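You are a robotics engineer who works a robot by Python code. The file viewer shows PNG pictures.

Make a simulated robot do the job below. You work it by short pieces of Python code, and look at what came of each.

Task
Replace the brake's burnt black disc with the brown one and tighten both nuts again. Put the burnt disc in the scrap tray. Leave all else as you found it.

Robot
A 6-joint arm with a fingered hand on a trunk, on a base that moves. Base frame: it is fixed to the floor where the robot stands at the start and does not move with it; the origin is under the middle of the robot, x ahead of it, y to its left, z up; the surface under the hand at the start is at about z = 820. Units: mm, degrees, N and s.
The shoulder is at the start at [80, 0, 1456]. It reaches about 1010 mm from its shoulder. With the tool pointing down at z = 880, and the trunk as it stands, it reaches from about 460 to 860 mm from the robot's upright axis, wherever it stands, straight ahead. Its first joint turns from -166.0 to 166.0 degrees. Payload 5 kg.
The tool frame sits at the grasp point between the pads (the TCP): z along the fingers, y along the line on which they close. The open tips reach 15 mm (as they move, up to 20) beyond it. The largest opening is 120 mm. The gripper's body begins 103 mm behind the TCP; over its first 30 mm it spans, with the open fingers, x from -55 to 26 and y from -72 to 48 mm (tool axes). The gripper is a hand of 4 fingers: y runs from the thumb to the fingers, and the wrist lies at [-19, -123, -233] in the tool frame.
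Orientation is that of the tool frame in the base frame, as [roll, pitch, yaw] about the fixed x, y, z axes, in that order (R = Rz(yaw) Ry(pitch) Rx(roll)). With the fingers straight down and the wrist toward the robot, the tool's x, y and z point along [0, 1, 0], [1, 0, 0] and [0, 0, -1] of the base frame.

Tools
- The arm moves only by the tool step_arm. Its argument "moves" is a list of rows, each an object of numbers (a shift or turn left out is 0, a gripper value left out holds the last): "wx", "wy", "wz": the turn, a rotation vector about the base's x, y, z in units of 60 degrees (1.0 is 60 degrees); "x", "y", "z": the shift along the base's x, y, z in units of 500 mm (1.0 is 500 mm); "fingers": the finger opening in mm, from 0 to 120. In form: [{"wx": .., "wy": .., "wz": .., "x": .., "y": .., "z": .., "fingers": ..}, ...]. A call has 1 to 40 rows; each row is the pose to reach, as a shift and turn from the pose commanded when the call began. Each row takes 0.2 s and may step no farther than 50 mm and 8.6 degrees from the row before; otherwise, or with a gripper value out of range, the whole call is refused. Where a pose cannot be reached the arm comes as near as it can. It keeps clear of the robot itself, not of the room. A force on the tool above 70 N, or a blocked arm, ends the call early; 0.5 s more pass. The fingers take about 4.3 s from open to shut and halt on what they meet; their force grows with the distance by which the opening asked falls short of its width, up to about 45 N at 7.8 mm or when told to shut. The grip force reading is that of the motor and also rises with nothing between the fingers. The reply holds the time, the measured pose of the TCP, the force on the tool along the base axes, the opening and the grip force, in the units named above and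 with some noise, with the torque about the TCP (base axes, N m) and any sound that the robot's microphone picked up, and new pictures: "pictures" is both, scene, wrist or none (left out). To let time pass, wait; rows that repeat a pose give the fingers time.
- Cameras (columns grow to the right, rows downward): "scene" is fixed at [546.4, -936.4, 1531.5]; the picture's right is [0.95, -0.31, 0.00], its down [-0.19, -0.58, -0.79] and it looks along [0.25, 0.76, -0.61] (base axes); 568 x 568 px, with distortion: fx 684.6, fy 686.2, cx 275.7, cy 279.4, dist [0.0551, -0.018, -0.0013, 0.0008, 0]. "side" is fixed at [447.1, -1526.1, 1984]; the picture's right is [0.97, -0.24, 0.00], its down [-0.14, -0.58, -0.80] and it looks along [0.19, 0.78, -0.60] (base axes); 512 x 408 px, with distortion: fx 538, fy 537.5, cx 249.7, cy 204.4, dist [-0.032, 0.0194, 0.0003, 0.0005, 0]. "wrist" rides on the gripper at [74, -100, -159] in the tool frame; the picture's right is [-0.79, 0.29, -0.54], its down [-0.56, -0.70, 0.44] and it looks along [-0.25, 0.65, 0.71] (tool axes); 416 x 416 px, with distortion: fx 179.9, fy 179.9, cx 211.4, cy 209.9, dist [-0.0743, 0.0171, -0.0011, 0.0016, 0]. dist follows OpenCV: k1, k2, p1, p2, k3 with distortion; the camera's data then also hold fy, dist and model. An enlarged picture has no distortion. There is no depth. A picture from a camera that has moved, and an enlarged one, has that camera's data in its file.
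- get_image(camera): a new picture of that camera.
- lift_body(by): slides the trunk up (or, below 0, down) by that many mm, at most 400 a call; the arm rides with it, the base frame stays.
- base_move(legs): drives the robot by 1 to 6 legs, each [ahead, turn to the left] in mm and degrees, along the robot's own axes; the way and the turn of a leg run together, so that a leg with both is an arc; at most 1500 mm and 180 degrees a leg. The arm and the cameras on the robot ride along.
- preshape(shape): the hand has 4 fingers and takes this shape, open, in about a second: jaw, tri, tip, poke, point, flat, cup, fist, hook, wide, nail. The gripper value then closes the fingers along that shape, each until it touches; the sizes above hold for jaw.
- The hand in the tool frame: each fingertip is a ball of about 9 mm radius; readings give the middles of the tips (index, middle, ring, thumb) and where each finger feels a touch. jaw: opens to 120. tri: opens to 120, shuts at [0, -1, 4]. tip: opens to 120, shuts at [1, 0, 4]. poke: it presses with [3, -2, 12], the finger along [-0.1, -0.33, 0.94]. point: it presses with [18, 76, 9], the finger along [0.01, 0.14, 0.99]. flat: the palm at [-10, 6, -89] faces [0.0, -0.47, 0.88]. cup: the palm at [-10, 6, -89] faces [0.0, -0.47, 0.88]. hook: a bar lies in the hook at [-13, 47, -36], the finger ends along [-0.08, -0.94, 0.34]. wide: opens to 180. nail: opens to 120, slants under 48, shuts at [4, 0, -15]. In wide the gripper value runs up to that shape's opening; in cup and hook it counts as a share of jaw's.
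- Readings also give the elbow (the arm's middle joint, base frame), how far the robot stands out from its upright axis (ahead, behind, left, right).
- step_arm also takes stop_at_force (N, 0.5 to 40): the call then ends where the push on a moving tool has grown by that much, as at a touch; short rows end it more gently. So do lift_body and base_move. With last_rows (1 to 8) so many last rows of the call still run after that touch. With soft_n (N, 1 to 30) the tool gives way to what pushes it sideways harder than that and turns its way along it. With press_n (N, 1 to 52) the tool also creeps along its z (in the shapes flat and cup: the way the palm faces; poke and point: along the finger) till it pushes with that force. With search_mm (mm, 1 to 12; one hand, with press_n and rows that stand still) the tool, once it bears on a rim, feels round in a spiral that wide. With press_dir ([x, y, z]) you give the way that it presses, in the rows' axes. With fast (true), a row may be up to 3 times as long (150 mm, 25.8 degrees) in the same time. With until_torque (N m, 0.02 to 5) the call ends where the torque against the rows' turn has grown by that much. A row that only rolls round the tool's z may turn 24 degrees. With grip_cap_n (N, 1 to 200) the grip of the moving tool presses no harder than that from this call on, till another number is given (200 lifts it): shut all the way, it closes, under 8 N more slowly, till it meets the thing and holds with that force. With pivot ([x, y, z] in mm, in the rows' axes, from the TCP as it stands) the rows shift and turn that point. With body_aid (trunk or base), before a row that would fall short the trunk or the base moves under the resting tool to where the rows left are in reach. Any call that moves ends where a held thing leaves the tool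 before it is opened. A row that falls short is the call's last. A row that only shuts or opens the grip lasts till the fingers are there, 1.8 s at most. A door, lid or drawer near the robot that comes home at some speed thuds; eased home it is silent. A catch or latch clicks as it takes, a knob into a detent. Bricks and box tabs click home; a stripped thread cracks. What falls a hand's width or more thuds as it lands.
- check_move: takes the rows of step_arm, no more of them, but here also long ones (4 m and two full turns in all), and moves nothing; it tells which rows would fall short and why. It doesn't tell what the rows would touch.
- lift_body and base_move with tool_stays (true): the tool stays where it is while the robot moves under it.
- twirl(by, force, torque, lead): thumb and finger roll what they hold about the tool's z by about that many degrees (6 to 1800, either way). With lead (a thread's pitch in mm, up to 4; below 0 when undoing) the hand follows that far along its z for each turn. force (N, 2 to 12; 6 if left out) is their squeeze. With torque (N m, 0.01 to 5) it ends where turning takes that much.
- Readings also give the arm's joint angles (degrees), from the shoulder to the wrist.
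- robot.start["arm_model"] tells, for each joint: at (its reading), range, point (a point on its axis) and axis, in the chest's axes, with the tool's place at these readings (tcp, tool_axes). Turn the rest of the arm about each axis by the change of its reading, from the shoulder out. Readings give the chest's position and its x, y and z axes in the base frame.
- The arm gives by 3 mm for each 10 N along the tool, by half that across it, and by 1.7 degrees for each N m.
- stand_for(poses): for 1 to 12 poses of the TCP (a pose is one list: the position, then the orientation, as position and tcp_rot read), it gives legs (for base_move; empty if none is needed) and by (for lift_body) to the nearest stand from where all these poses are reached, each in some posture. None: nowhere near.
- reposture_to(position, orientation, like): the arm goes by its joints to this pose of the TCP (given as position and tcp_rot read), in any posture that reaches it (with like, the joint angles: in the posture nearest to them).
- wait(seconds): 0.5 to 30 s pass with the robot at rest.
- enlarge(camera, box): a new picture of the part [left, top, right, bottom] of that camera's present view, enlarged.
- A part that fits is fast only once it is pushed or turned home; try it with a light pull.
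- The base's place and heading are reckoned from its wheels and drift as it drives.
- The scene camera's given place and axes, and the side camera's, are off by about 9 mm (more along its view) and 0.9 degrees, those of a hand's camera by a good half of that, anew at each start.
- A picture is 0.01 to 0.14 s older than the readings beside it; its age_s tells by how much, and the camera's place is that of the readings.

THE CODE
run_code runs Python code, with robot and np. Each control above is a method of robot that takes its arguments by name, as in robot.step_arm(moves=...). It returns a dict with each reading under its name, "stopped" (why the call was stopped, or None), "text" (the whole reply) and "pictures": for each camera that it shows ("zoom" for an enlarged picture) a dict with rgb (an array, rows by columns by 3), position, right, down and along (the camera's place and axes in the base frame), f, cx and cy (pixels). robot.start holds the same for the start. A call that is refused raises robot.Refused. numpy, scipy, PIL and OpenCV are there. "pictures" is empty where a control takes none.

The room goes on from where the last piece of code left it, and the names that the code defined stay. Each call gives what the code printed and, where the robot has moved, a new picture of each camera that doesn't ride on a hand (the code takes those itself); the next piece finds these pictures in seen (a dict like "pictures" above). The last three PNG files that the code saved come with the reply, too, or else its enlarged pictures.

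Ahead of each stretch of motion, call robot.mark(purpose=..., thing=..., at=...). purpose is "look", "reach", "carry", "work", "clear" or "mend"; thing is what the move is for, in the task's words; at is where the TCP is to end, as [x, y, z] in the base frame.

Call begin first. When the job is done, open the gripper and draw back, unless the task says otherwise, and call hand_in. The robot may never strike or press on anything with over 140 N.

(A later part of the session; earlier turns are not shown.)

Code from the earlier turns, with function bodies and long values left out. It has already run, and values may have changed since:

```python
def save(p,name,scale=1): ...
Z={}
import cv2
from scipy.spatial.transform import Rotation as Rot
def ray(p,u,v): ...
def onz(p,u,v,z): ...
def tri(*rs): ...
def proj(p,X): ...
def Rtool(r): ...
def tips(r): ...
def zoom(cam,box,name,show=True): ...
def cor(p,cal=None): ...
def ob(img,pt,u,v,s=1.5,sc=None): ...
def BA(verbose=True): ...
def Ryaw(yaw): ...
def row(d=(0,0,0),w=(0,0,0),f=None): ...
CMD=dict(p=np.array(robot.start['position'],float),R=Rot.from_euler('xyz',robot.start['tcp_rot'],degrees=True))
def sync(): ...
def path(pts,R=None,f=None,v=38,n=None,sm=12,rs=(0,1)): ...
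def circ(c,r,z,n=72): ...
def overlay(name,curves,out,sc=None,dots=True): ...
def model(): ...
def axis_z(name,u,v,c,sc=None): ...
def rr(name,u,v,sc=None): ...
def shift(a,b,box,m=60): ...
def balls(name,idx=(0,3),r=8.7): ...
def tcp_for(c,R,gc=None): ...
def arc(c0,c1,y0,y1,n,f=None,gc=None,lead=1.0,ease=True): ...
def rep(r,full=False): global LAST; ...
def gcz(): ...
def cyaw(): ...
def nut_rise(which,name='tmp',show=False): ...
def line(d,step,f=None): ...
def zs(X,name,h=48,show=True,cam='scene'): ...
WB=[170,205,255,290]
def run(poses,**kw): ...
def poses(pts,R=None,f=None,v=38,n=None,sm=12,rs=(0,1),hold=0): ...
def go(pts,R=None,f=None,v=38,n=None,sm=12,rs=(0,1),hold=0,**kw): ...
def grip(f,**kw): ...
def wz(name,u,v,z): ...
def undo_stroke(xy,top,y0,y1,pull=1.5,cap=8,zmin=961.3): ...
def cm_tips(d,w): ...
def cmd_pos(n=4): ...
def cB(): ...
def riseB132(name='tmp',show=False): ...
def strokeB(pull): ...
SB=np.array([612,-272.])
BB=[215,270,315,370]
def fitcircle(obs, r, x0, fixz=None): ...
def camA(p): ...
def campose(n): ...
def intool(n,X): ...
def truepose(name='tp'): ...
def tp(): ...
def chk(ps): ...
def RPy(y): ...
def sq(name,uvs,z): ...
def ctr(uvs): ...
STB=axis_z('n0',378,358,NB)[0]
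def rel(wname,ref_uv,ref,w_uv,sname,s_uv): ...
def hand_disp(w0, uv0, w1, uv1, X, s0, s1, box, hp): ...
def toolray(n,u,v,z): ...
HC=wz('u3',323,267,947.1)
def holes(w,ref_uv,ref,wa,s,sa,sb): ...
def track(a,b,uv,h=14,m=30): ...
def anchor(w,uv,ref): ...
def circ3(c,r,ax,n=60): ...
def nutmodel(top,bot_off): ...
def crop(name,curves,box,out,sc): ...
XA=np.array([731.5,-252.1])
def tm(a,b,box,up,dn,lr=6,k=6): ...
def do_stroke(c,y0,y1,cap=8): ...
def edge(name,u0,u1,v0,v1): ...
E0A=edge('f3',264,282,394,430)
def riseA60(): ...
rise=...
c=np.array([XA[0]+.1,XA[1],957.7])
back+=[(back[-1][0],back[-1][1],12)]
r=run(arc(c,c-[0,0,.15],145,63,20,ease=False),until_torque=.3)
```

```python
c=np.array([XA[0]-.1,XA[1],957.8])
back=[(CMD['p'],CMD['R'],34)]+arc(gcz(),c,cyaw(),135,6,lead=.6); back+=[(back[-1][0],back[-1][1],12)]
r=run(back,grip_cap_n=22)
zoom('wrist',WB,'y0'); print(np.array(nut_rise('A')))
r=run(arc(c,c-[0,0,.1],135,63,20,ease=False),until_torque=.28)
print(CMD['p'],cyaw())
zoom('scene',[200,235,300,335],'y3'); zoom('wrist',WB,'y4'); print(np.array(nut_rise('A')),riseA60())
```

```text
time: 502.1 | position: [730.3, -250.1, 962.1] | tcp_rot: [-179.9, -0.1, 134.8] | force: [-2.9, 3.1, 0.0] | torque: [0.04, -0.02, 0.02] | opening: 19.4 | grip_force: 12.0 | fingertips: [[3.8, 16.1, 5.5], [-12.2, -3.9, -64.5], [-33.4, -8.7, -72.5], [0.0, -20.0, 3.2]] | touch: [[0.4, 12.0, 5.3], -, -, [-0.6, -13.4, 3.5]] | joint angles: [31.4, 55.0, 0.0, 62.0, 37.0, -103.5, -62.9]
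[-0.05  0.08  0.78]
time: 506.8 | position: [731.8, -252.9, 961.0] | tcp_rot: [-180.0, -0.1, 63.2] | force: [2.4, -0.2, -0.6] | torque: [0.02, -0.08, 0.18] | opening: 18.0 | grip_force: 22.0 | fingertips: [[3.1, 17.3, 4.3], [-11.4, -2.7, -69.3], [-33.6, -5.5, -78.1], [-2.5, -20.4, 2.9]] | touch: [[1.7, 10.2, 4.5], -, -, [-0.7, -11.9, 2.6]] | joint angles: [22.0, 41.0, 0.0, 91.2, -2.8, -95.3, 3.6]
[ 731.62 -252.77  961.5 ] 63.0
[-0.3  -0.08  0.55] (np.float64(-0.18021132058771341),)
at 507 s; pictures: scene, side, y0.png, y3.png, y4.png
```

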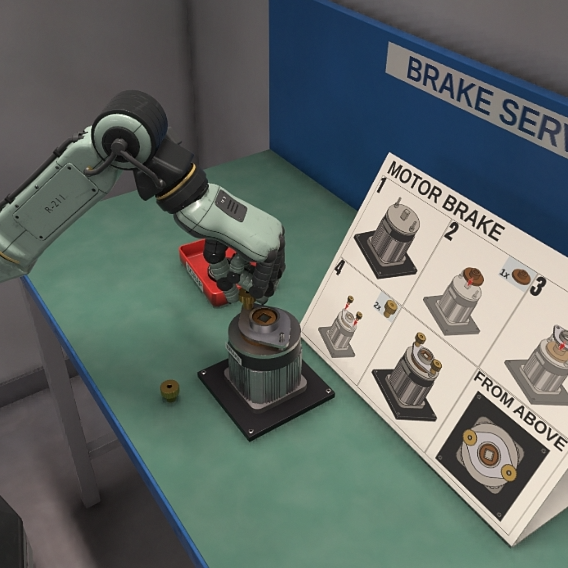

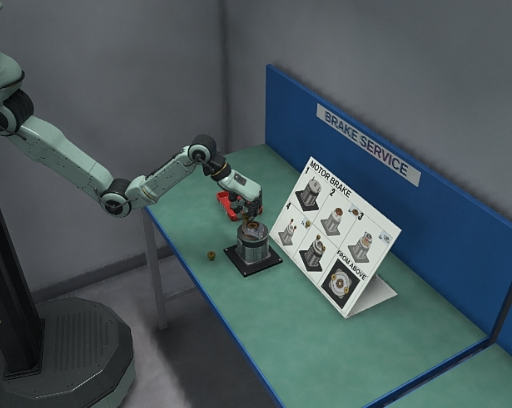

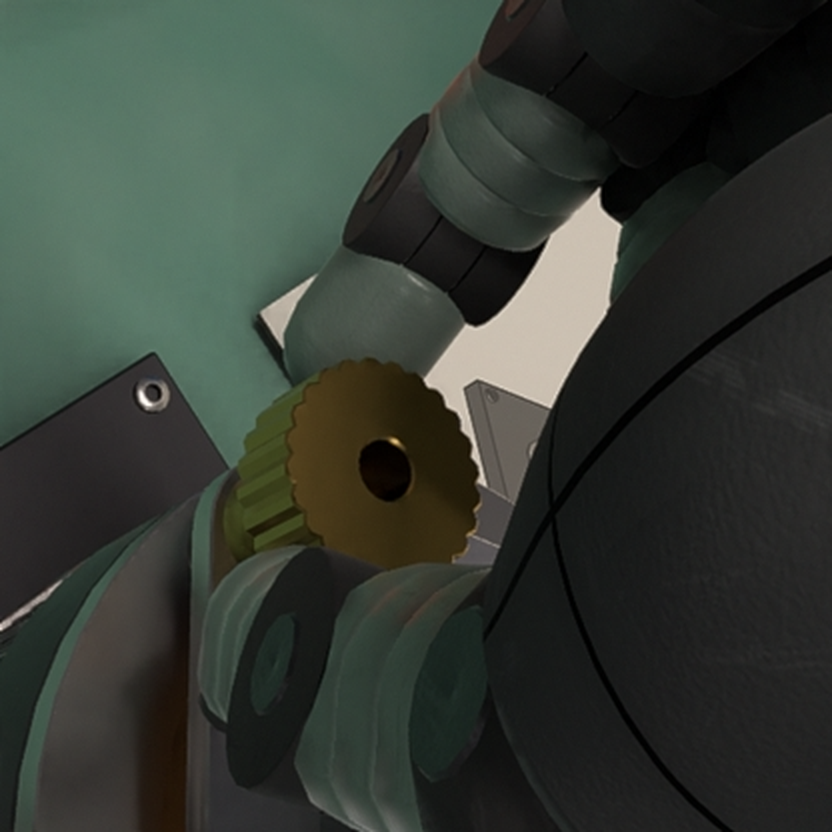

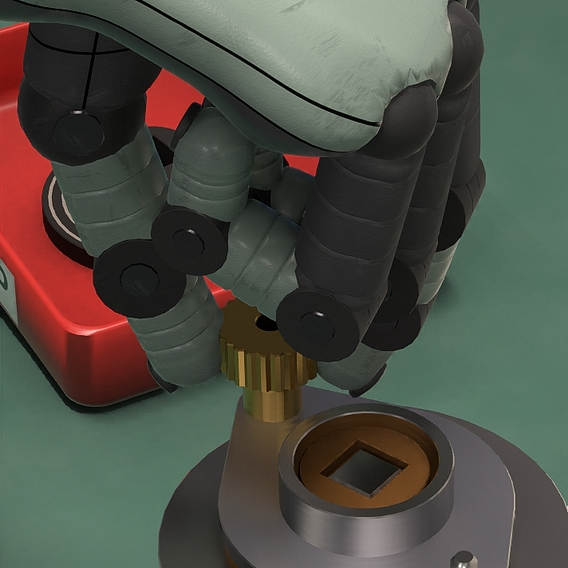

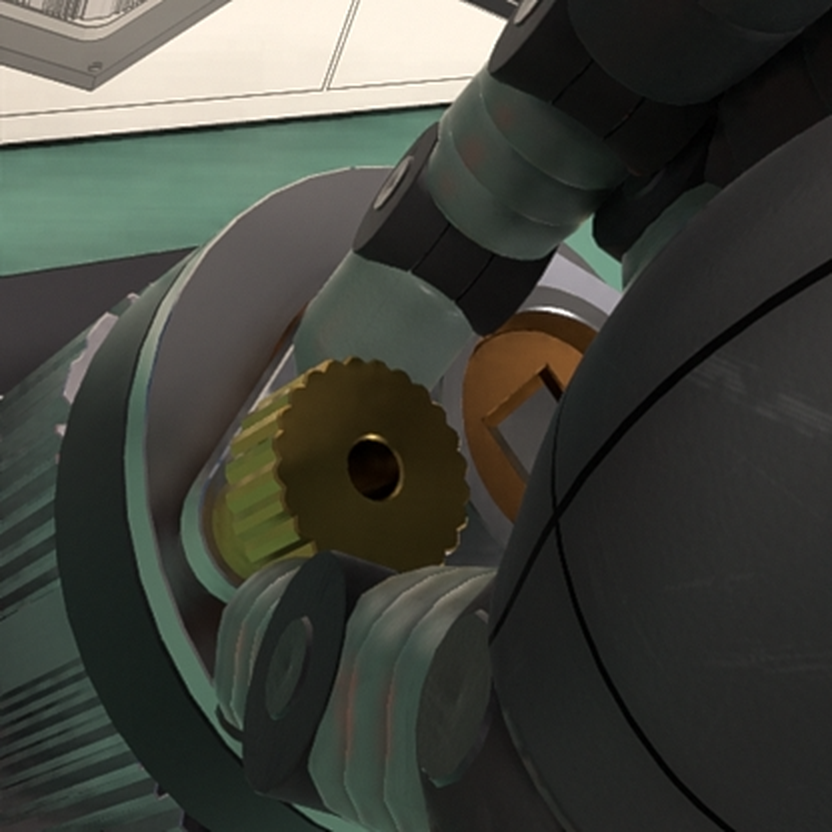

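```python
c=np.array([XA[0]-.2,XA[1]-.3,957.8])
back=[(CMD['p'],CMD['R'],32)]+arc(gcz(),c,cyaw(),105,5,lead=.6); back+=[(back[-1][0],back[-1][1],8)]
r=run(back,grip_cap_n=36)
zoom('wrist',WB,'y5'); zoom('scene',[200,235,300,335],'y5s',False); print(np.array(nut_rise('A')),riseA60())
r=run(arc(c,c-[0,0,.05],105,63,14,ease=False),until_torque=.3)
print(CMD['p'],cyaw())
zoom('scene',[200,235,300,335],'y6'); zoom('wrist',WB,'y7'); print(np.array(nut_rise('A')),riseA60())
```

```text
time: 510.5 | position: [732.8, -252.5, 961.6] | tcp_rot: [179.8, -0.2, 104.7] | force: [0.9, -0.5, 0.0] | torque: [0.03, -0.05, -0.01] | opening: 18.1 | grip_force: 36.0 | fingertips: [[1.9, 17.0, 5.0], [-11.8, -5.6, -62.8], [-32.9, -8.3, -71.7], [-0.3, -19.6, 3.0]] | touch: [[1.6, 12.0, 5.0], -, -, [0.3, -13.1, 3.2]] | joint angles: [29.6, 46.3, 0.0, 80.3, 25.3, -97.2, -34.4]
[-0.15 -0.04  0.95] (np.float64(-0.18021132058771341),)
time: 514.4 | position: [728.8, -260.1, 960.8] | tcp_rot: [179.8, 0.0, 75.8] | force: [-2.6, -10.0, -0.3] | torque: [0.0, -0.1, 0.18] | opening: 16.8 | grip_force: 36.1 | fingertips: [[1.6, 15.9, 4.4], [-11.2, -3.1, -70.1], [-33.1, -5.9, -77.7], [5.1, -18.7, 2.2]] | touch: [[3.8, 11.6, 3.1], -, -, [6.5, -11.4, 2.1]] | joint angles: [25.1, 41.6, 0.0, 89.8, 6.5, -94.7, -8.3] | stopped in row 11: the torque grew by the amount asked; the commanded pose is now the measured one
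STOPPED: stopped in row 11: the torque grew by the amount asked; the commanded pose is now the measured one
[ 728.8 -260.1  960.8] 75.79999999999998
[-0.34 -0.12  0.55] (np.float64(-0.19318952200341669),)
at 514 s; pictures: scene, side, y5.png, y6.png, y7.png
```

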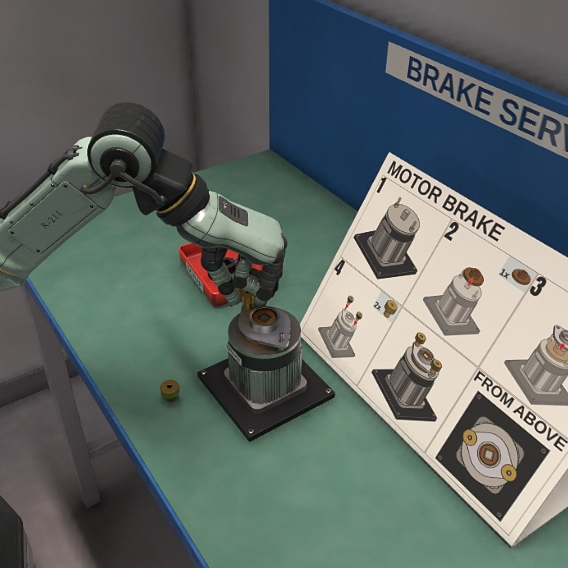

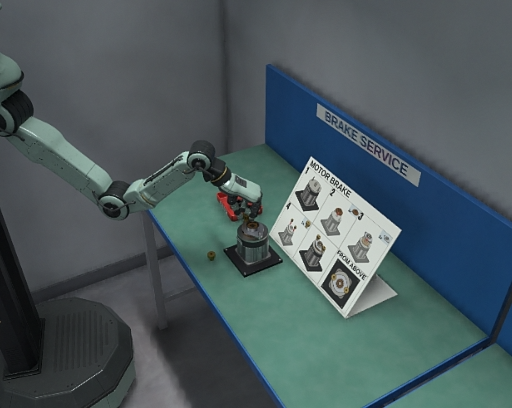

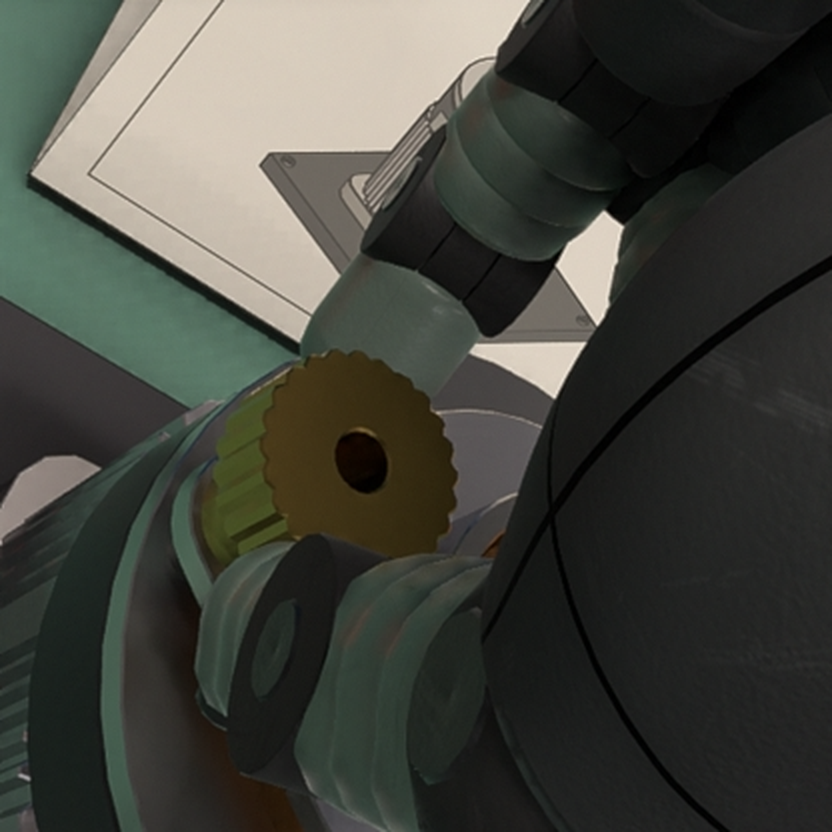

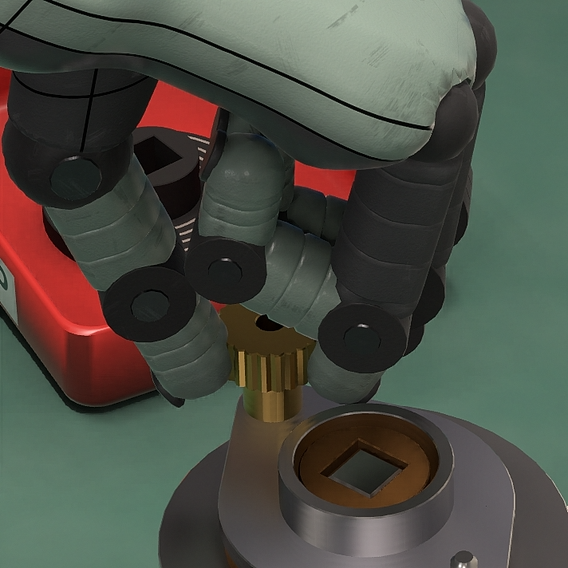

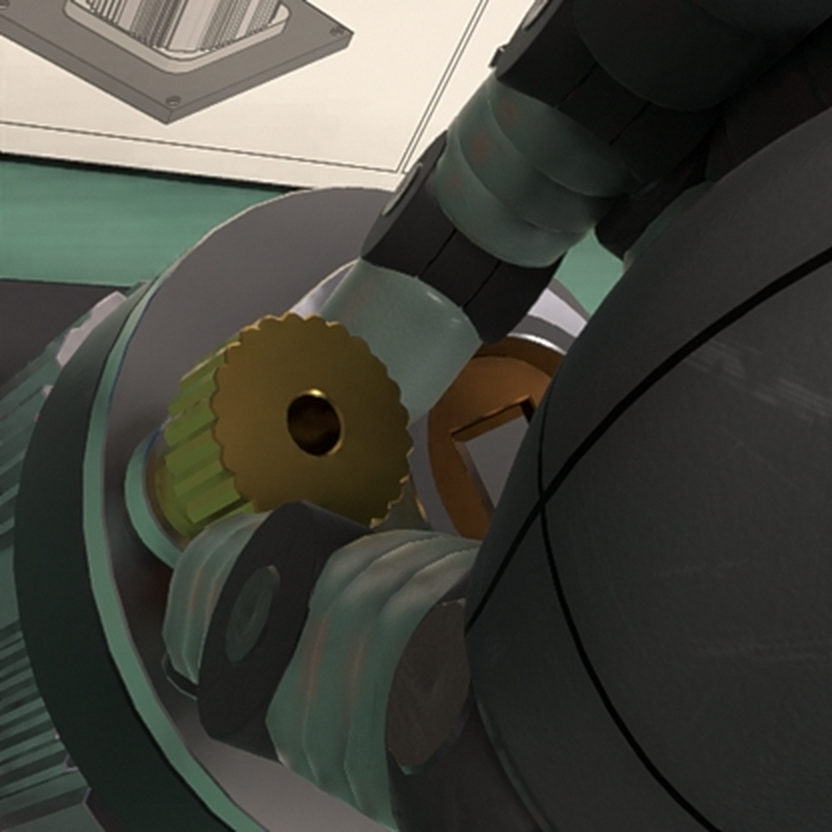

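```python
robot.mark(purpose='clear',thing='first nut',at=[729,-260,961])
r=grip(38)
sync(); CMD['p']=cmd_pos()[0]; print(CMD['p'])
q=CMD['p'].copy()
R=Ryaw(92); tg=tcp_for([611.3,-272.2,839.3],R)
robot.mark(purpose='reach',thing='second nut',at=list(map(float,tg)))
ps=poses([[q[0],q[1],996],[655,-268,996],[tg[0],tg[1],965],tg+[0,0,17]],R=R,f=38,rs=(.2,.9),v=34,sm=9)
if chk(ps):
    r=run(ps)
    tp(); zs([SB[0],SB[1],840],'z1'); zoom('wrist',WB,'z2'); zoom('scene',BB,'z3')
```

```text
time: 517.4 | position: [727.6, -262.1, 962.3] | tcp_rot: [179.7, 0.2, 76.3] | force: [-0.4, -0.2, 0.5] | mean force: [0.47, 0.58, 0.48] | torque: [-0.02, -0.03, 0.04] | opening: 43.2 | grip_force: 0.1 | fingertips: [[-0.5, 29.8, 3.7], [-11.9, -3.2, -57.3], [-33.2, -7.6, -65.3], [1.2, -28.8, 3.3]] | touch: [[-5.5, 27.2, 9.2], -, -, -] | joint angles: [25.6, 41.6, 0.0, 89.7, 7.0, -94.4, -9.0]
[ 731.78 -252.66  962.26]
every row is in reach
time: 520.5 | position: [612.0, -272.8, 860.3] | tcp_rot: [-179.7, -0.4, 91.4] | force: [-0.5, -0.3, 0.0] | torque: [0.0, -0.02, 0.02] | opening: 40.0 | grip_force: 0.0 | fingertips: [[0.5, 28.3, 5.4], [-11.7, -3.9, -56.0], [-33.2, -7.6, -65.3], [1.5, -30.0, 2.8]] | joint angles: [35.8, 25.2, 0.0, 100.6, 21.5, -95.0, -29.1]
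true [ 612.62 -273.97  858.98] [-179.63   -0.45   91.25] cmd [ 611.82 -272.68  860.1 ] [180.   0.  92.]
at 520 s; pictures: scene, side, z1.png, z2.png, z3.png
```

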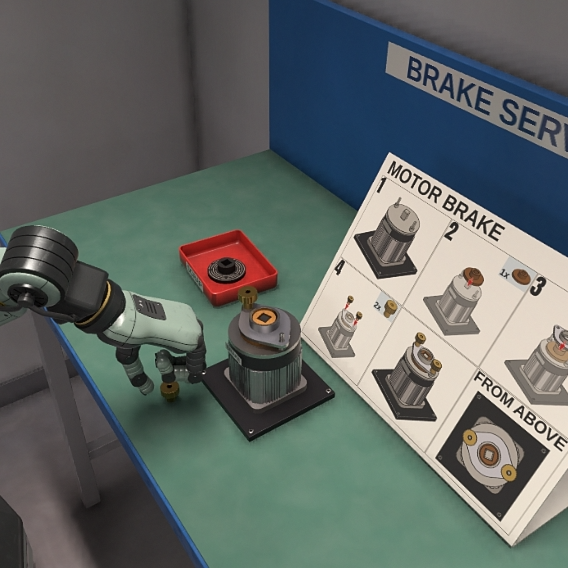

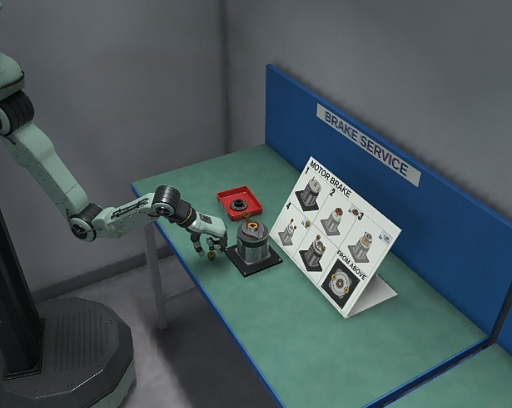

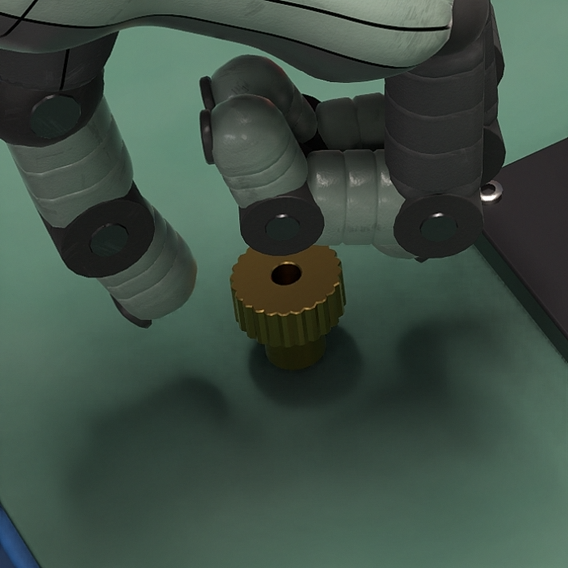

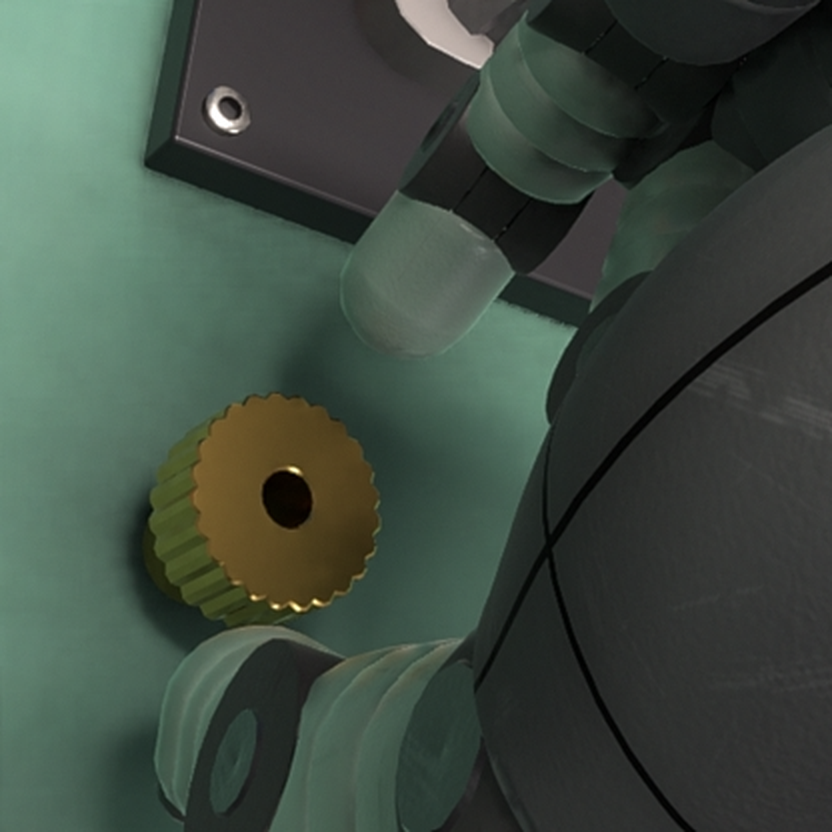

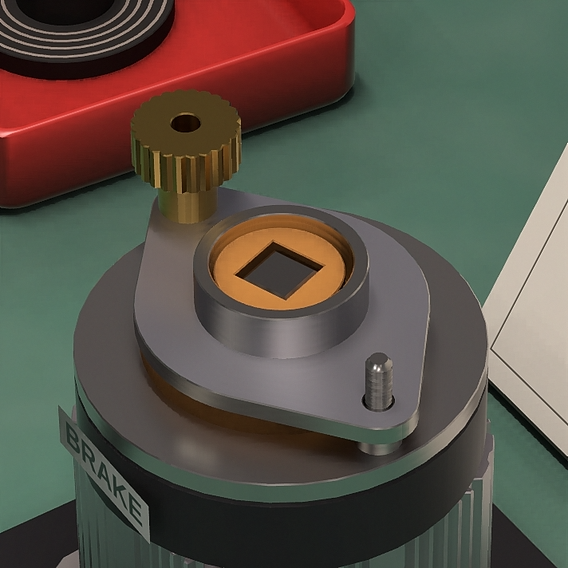

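```python
CMD['R']=Rot.from_euler('xyz',[-179.7,-.38,91.35],degrees=True)
X,e=tri(rr('z2',288,497),rr('z1',286,273)); t=intool('z2',X); print(X,e,t)
d=CMD['R'].apply(t-np.array([1.2,0,-.4])); print(d)
assert np.abs(d[:2]).max()<3.5 and -19.5<d[2]<-14
r=go([CMD['p']+d],R=Ryaw(91.4),n=4)
r=grip(18,grip_cap_n=8)
zoom('wrist',WB,'z4',False); zs([SB[0],SB[1],840],'z5')
assert r['grip_force']>3 and 17<r['opening']<27
robot.mark(purpose='carry',thing='second nut',at=[754,-329,968])
p=CMD['p'].copy(); R=Ryaw(118); H=np.array([STB[0]-.4,STB[1]-.6,978])-R.apply([1.0,-.7,-.4])
ps=poses([[p[0],p[1],970],[660,-295,1000],[H[0],H[1],999],H],R=R,v=32,rs=(.2,.85),hold=1,sm=10)
if chk(ps):
    r=run(ps); tp()
    BBB=[235,275,331,371]; WB2=[160,205,245,290]
    zoom('scene',BBB,'aa1'); zoom('wrist',WB2,'aa2')
```

```text
[ 612.47 -271.25  843.44] [0.1721870610850137, 0.17218706108523096] [ 2.6   0.02 15.57]
[ -0.1    1.51 -15.96]
time: 521.8 | position: [610.7, -269.5, 844.4] | tcp_rot: [180.0, 0.2, 91.4] | force: [-0.3, -0.5, -0.1] | torque: [0.0, 0.0, -0.01] | opening: 40.0 | grip_force: 0.0 | fingertips: [[0.5, 28.3, 5.4], [-11.7, -3.9, -56.0], [-33.2, -7.6, -65.3], [1.5, -30.0, 2.8]] | joint angles: [35.6, 23.7, 0.0, 100.2, 21.1, -92.6, -30.1]
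time: 523.2 | position: [610.6, -269.4, 844.5] | tcp_rot: [180.0, 0.2, 91.4] | force: [-0.1, 0.3, 0.8] | mean force: [0.01, -0.21, 0.06] | torque: [0.0, 0.0, 0.02] | opening: 22.6 | grip_force: 8.2 | fingertips: [[1.0, 19.1, 4.7], [-10.8, -3.6, -63.9], [-32.8, -8.0, -72.8], [-0.4, -21.0, 2.7]] | touch: [[0.9, 11.8, 5.1], -, -, [-0.7, -12.1, 3.8]] | joint angles: [35.6, 23.7, 0.0, 100.2, 21.1, -92.6, -30.1]
every row is in reach
time: 526.9 | position: [753.7, -329.2, 977.7] | tcp_rot: [-180.0, -0.1, 117.7] | force: [0.0, -0.5, -1.0] | torque: [-0.02, 0.03, 0.01] | opening: 22.6 | grip_force: 7.8 | fingertips: [[1.0, 19.1, 4.7], [-10.5, -2.9, -69.2], [-32.9, -5.4, -78.5], [-0.2, -19.9, 2.5]] | touch: [[2.2, 12.1, 4.8], -, -, [-0.5, -12.9, 3.5]] | joint angles: [35.1, 60.9, 0.0, 52.1, 32.5, -93.5, -55.1]
true [ 755.1  -330.87  977.08] [180.    -0.09 117.83] cmd [ 754.63 -329.09  977.6 ] [180.   0. 118.]
at 527 s; pictures: scene, side, z5.png, aa1.png, aa2.png
```

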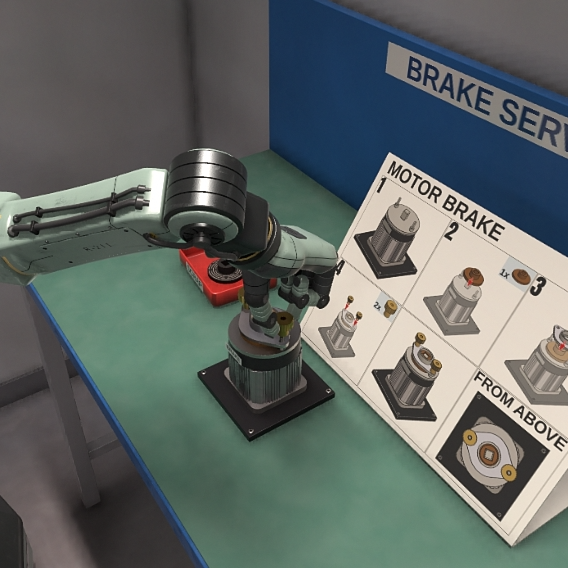

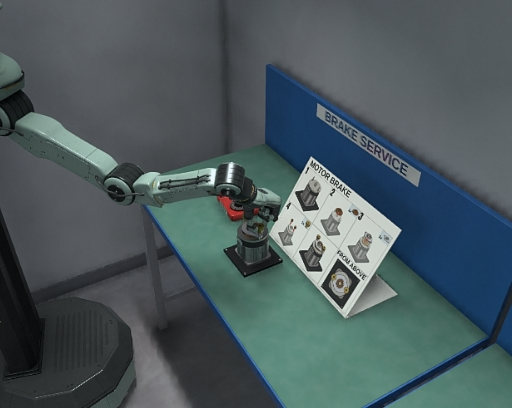

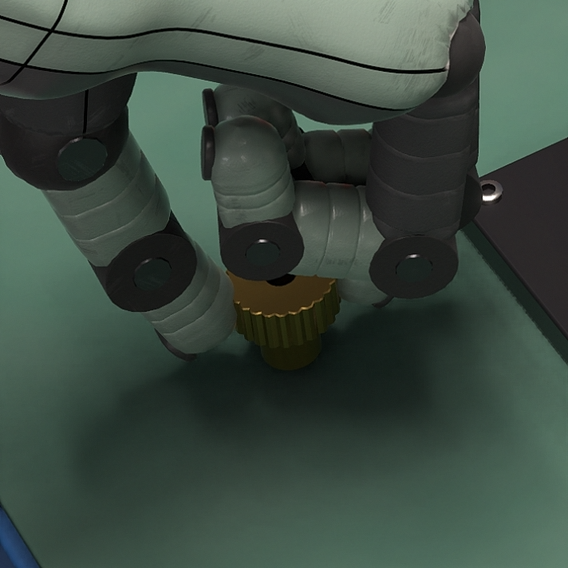

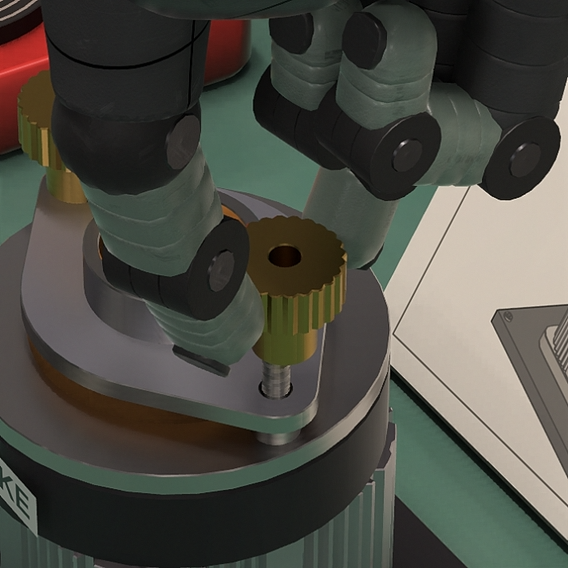

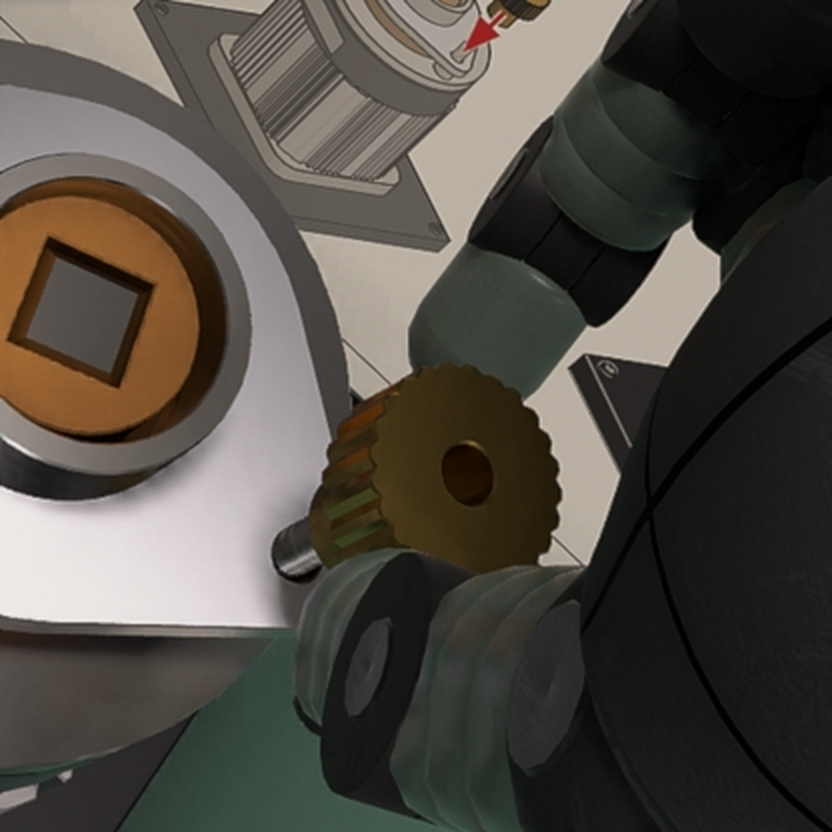

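```python
HB=wz('z3',379,401,939); print(HB-STB)
print(anchor('aa2',(154,284),HC)); print(anchor('aa2',(297,553),HB))
T,e=tri(rr('aa2_',468,472),rr('aa1',284,256)); print(T-STB,e)
M=nutmodel(T,[0,0])+[circ(HB,3.6,939,30),circ(STB,3,939,24),circ(STB,3,949,24)]
crop('aa1',M,(190,195,370,415),'o1.png',4);crop('aa2_',M,(115,160,295,310),'o2.png',5)
```

```text
[ -0.18  -1.3  -11.78]
[0.22 0.76 0.21]
[0.36 0.14 0.19]
[ 0.83 -2.31 26.38] [0.02825693395345052, 0.028256933953373916]
at 527 s; pictures: o1.png, o2.png
```

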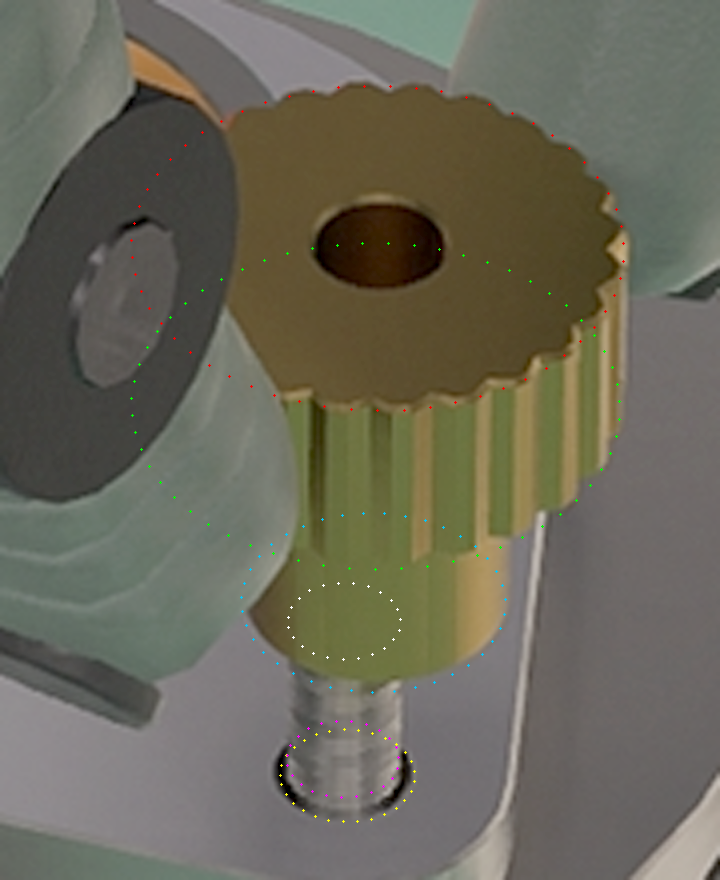

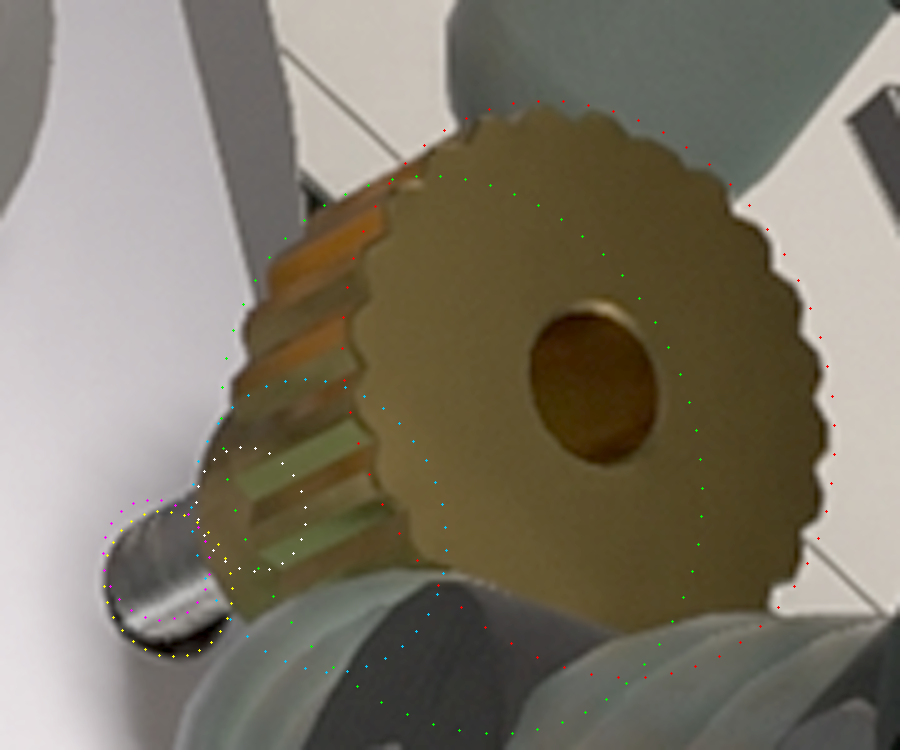

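```python
p=CMD['p'].copy(); R=CMD['R']
ps=[(p+[-1.0,1.5,-d],R,None) for d in (0.2,1.2,2.5,3.8,5.3,7,8.6,9.9,11)]
r=run(ps,stop_at_force=4); tp()
zoom('scene',BBB,'aa3'); zoom('wrist',WB,'aa4'); print(np.array(nut_rise('B')))
```

```text
time: 529.0 | position: [753.4, -328.1, 968.0] | tcp_rot: [179.9, -0.1, 117.7] | force: [0.4, 1.2, 1.3] | torque: [-0.02, -0.02, -0.01] | opening: 22.8 | grip_force: 7.3 | fingertips: [[1.0, 19.1, 4.7], [-10.5, -2.9, -69.2], [-33.4, -4.8, -77.6], [0.6, -19.8, 3.5]] | touch: [[1.6, 13.2, 5.1], -, -, [0.2, -12.9, 3.6]] | joint angles: [35.1, 60.0, 0.0, 52.4, 32.5, -92.9, -55.4]
true [ 752.93 -328.47  967.36] [179.87  -0.04 117.72] cmd [ 753.63 -327.59  966.6 ] [180.   0. 118.]
[ 4.05 -0.03  0.93]
at 529 s; pictures: scene, side, aa3.png, aa4.png
```

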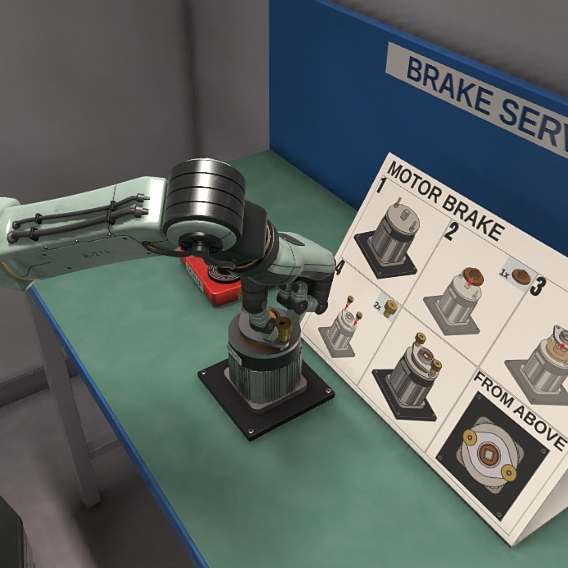

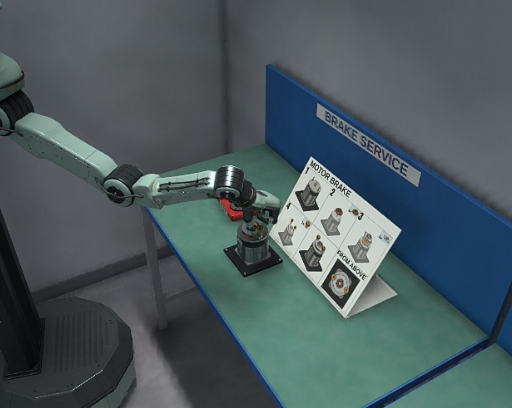

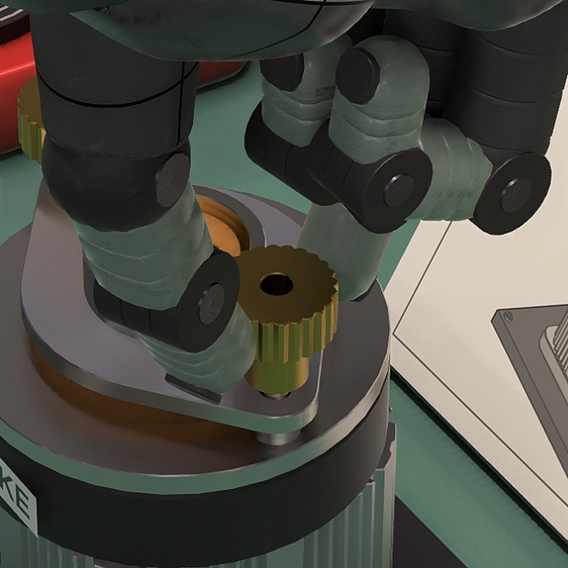

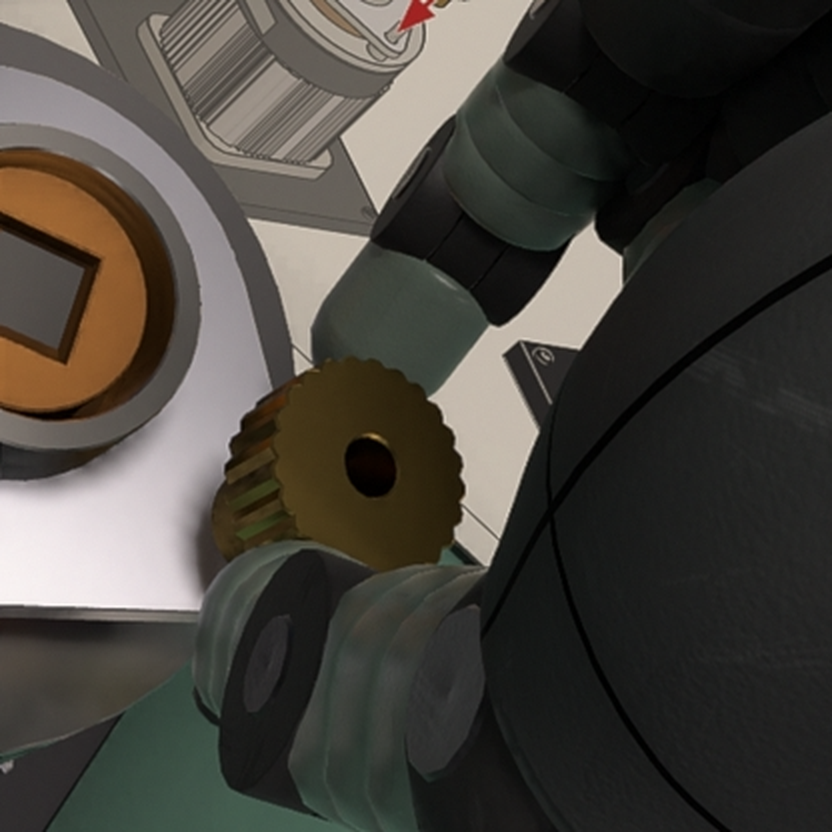

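```python
VERB=False
robot.mark(purpose='work',thing='second nut',at=[753.5,-328.5,962])
XB=np.array([753.2,-327.9]); c=gcz()
r=run(arc(c,[XB[0],XB[1],c[2]-.5],118,59,6),until_torque=.25)
def riseB60():
    zoom('scene',[230,265,330,365],'tmp',False); d,mx=tm('j1','tmp',(274,334,297,357),22,5,3); return -d[1]*.293,d[0]*.22,mx,edge('tmp',286,302,424,462)
est=4.03-59/360; rise=riseB60(); print(est,np.array(rise))
for k in range(3):
    if r['stopped']: break
    r=do_stroke([XB[0],XB[1],958.8+est],134,59); est-=75/360
    rise=riseB60();print(round(est,2),np.array(rise))
zoom('scene',[230,265,330,365],'ab1'); zoom('wrist',WB,'ab2')
```

```text
time: 530.6 | position: [753.4, -328.3, 967.6] | tcp_rot: [180.0, -0.1, 58.7] | force: [-1.6, 1.4, 3.0] | torque: [0.05, -0.03, 0.02] | opening: 23.3 | grip_force: 7.5 | touch: [[2.8, 11.2, 5.2], -, -, [0.3, -13.2, 2.4]]
3.8661111111111115 [  3.66   0.     0.33 435.37]
time: 535.8 | position: [754.7, -327.8, 966.6] | tcp_rot: [179.9, -0.2, 58.7] | force: [-3.4, 1.8, 0.3] | torque: [-0.03, 0.01, 0.06] | opening: 25.4 | grip_force: 7.5 | touch: [[1.1, 11.5, 3.8], -, -, [0.5, -12.8, 2.9]]
3.66 [  2.64   0.66   0.29 435.94]
time: 541.2 | position: [753.1, -329.3, 965.7] | tcp_rot: [179.9, -0.4, 58.7] | force: [0.1, -0.4, -0.5] | torque: [-0.01, 0.02, 0.01] | opening: 21.5 | grip_force: 7.5 | touch: [[1.0, 10.5, 4.9], -, -, [1.7, -12.8, 3.4]]
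3.45 [ -1.46   0.66   0.19 436.54]
time: 546.8 | position: [752.8, -328.9, 965.5] | tcp_rot: [179.9, 0.0, 58.7] | force: [-0.1, -1.3, 0.6] | torque: [0.0, -0.03, 0.05] | opening: 21.6 | grip_force: 8.3 | touch: [[2.0, 12.9, 5.0], -, -, [-1.1, -12.3, 2.6]]
3.24 [  2.49   0.66   0.26 437.03]
at 547 s; pictures: scene, side, ab1.png, ab2.png
```

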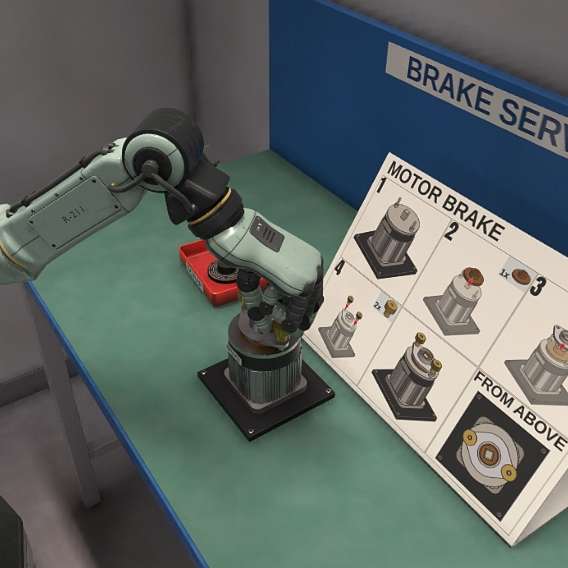

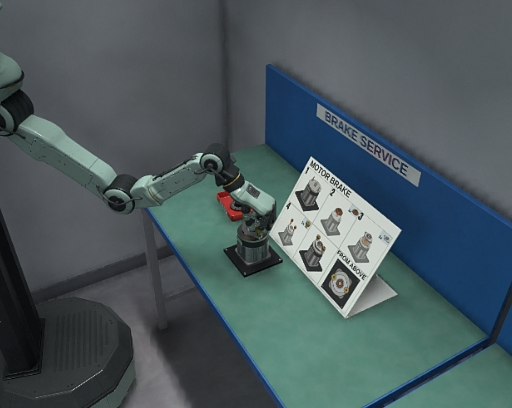

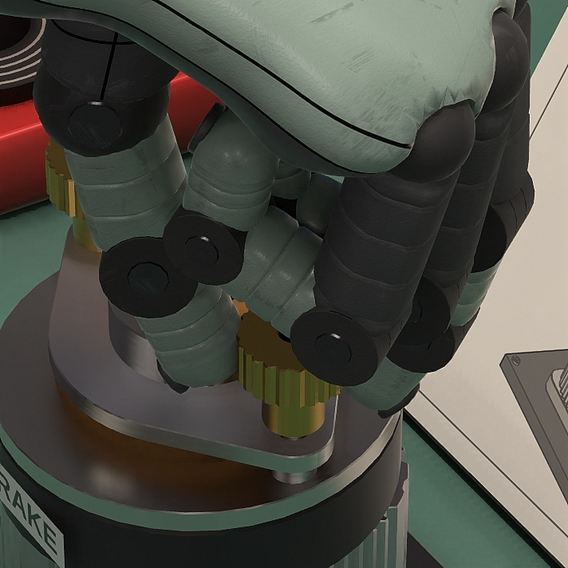

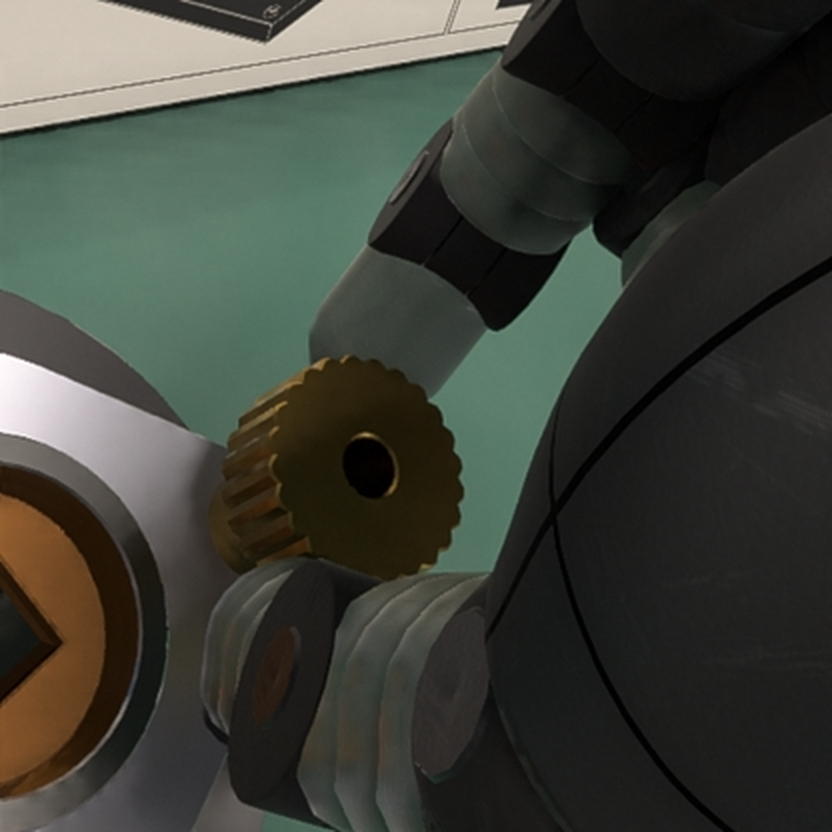

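```python
print([ (n,edge(n,286,302,424,462)) for n in ('j1','j4','k6','k4')])
def rB():
    zoom('scene',[230,265,330,365],'tmp',False); return 3.87-(edge('tmp',286,302,424,462)-435.37)*.305
rise=rB()
for k in range(15):
    r=do_stroke([XB[0],XB[1]-.2,958.7+est],134,59); est-=75/360
    new=rB();print(round(est,2),round(new,2))
    ok=not r['stopped'] and r['torque'][2]<.12 and np.linalg.norm(r['force'])<7 and abs(new-est)<.5; rise=new
    if not ok: break
zoom('scene',[230,265,330,365],'ab3'); zoom('wrist',WB,'ab4')
```

```text
[('j1', np.float64(454.79405737704917)), ('j4', np.float64(454.7904967602592)), ('k6', np.float64(455.14808362369337)), ('k4', np.float64(455.44208494208493))]
time: 552.4 | position: [753.9, -329.0, 965.4] | tcp_rot: [-179.9, -0.3, 58.6] | force: [1.3, 0.0, 0.3] | torque: [-0.01, -0.02, 0.04] | opening: 20.0 | grip_force: 6.6 | touch: [[1.1, 11.8, 4.7], -, -, [0.4, -12.3, 3.1]]
3.03 3.09
time: 557.8 | position: [752.9, -328.9, 965.1] | tcp_rot: [179.8, 0.0, 58.9] | force: [-0.3, 0.7, 0.5] | torque: [0.01, 0.03, 0.06] | opening: 20.4 | grip_force: 8.1 | touch: [[1.9, 11.7, 5.0], -, -, [-0.1, -13.1, 3.9]]
2.82 2.81
time: 563.2 | position: [752.6, -328.8, 965.2] | tcp_rot: [179.6, -0.2, 58.6] | force: [-1.7, 1.0, 0.5] | torque: [0.01, 0.06, 0.02] | opening: 20.8 | grip_force: 7.9 | touch: [[0.6, 11.8, 5.2], -, -, [0.0, -12.9, 4.4]]
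2.62 2.72
time: 568.7 | position: [752.3, -327.4, 964.3] | tcp_rot: [179.9, -0.3, 58.8] | force: [0.2, 1.2, -0.7] | torque: [0.03, 0.01, 0.04] | opening: 22.0 | grip_force: 7.7 | touch: [[1.3, 11.4, 4.2], -, -, [1.4, -12.1, 3.2]]
2.41 2.65
time: 574.1 | position: [753.5, -328.5, 964.5] | tcp_rot: [179.8, -0.1, 59.0] | force: [0.4, 1.2, -0.4] | torque: [-0.03, -0.03, 0.01] | opening: 20.2 | grip_force: 7.4 | touch: [[2.5, 11.7, 4.4], -, -, [-1.3, -12.6, 3.2]]
2.2 2.46
time: 579.6 | position: [753.5, -329.0, 964.0] | tcp_rot: [179.7, -0.1, 58.7] | force: [-2.9, -1.1, 0.5] | torque: [-0.04, 0.01, 0.03] | opening: 22.0 | grip_force: 5.5 | touch: [[0.6, 12.3, 4.7], -, -, [0.5, -14.5, 3.3]]
1.99 2.24
time: 584.7 | position: [753.4, -329.8, 964.2] | tcp_rot: [-179.9, 0.0, 58.9] | force: [0.3, -1.6, 0.4] | torque: [-0.01, -0.03, 0.07] | opening: 21.9 | grip_force: 7.9 | touch: [[2.1, 11.9, 4.9], -, -, [0.4, -12.9, 2.9]]
1.78 2.03
time: 590.0 | position: [754.0, -328.8, 963.7] | tcp_rot: [179.5, -0.2, 58.7] | force: [0.4, 0.4, 0.0] | torque: [-0.01, -0.01, 0.0] | opening: 20.7 | grip_force: 7.7 | touch: [[1.6, 11.3, 4.9], -, -, [-1.5, -13.6, 3.3]]
1.57 1.78
time: 595.5 | position: [753.1, -329.3, 964.8] | tcp_rot: [179.8, 0.0, 58.5] | force: [1.5, -0.9, 0.4] | torque: [-0.02, -0.01, 0.01] | opening: 21.4 | grip_force: 8.3 | touch: [[0.0, 12.2, 4.7], -, -, [1.3, -12.9, 3.3]]
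1.37 1.48
time: 600.9 | position: [753.2, -329.5, 964.9] | tcp_rot: [179.8, -0.4, 58.5] | force: [2.5, 0.3, -0.7] | torque: [0.01, -0.05, 0.02] | opening: 19.1 | grip_force: 7.3 | touch: [[1.9, 11.5, 4.1], -, -, [-0.8, -12.8, 2.2]]
1.16 1.1
time: 606.4 | position: [752.9, -328.7, 963.9] | tcp_rot: [179.9, 0.0, 58.8] | force: [-1.3, -0.7, 0.8] | torque: [-0.03, 0.02, 0.03] | opening: 24.6 | grip_force: 8.3 | touch: [[1.9, 11.2, 3.9], -, -, [-0.1, -12.8, 3.2]]
0.95 -2.15
at 606 s; pictures: scene, side, ab3.png, ab4.png
```

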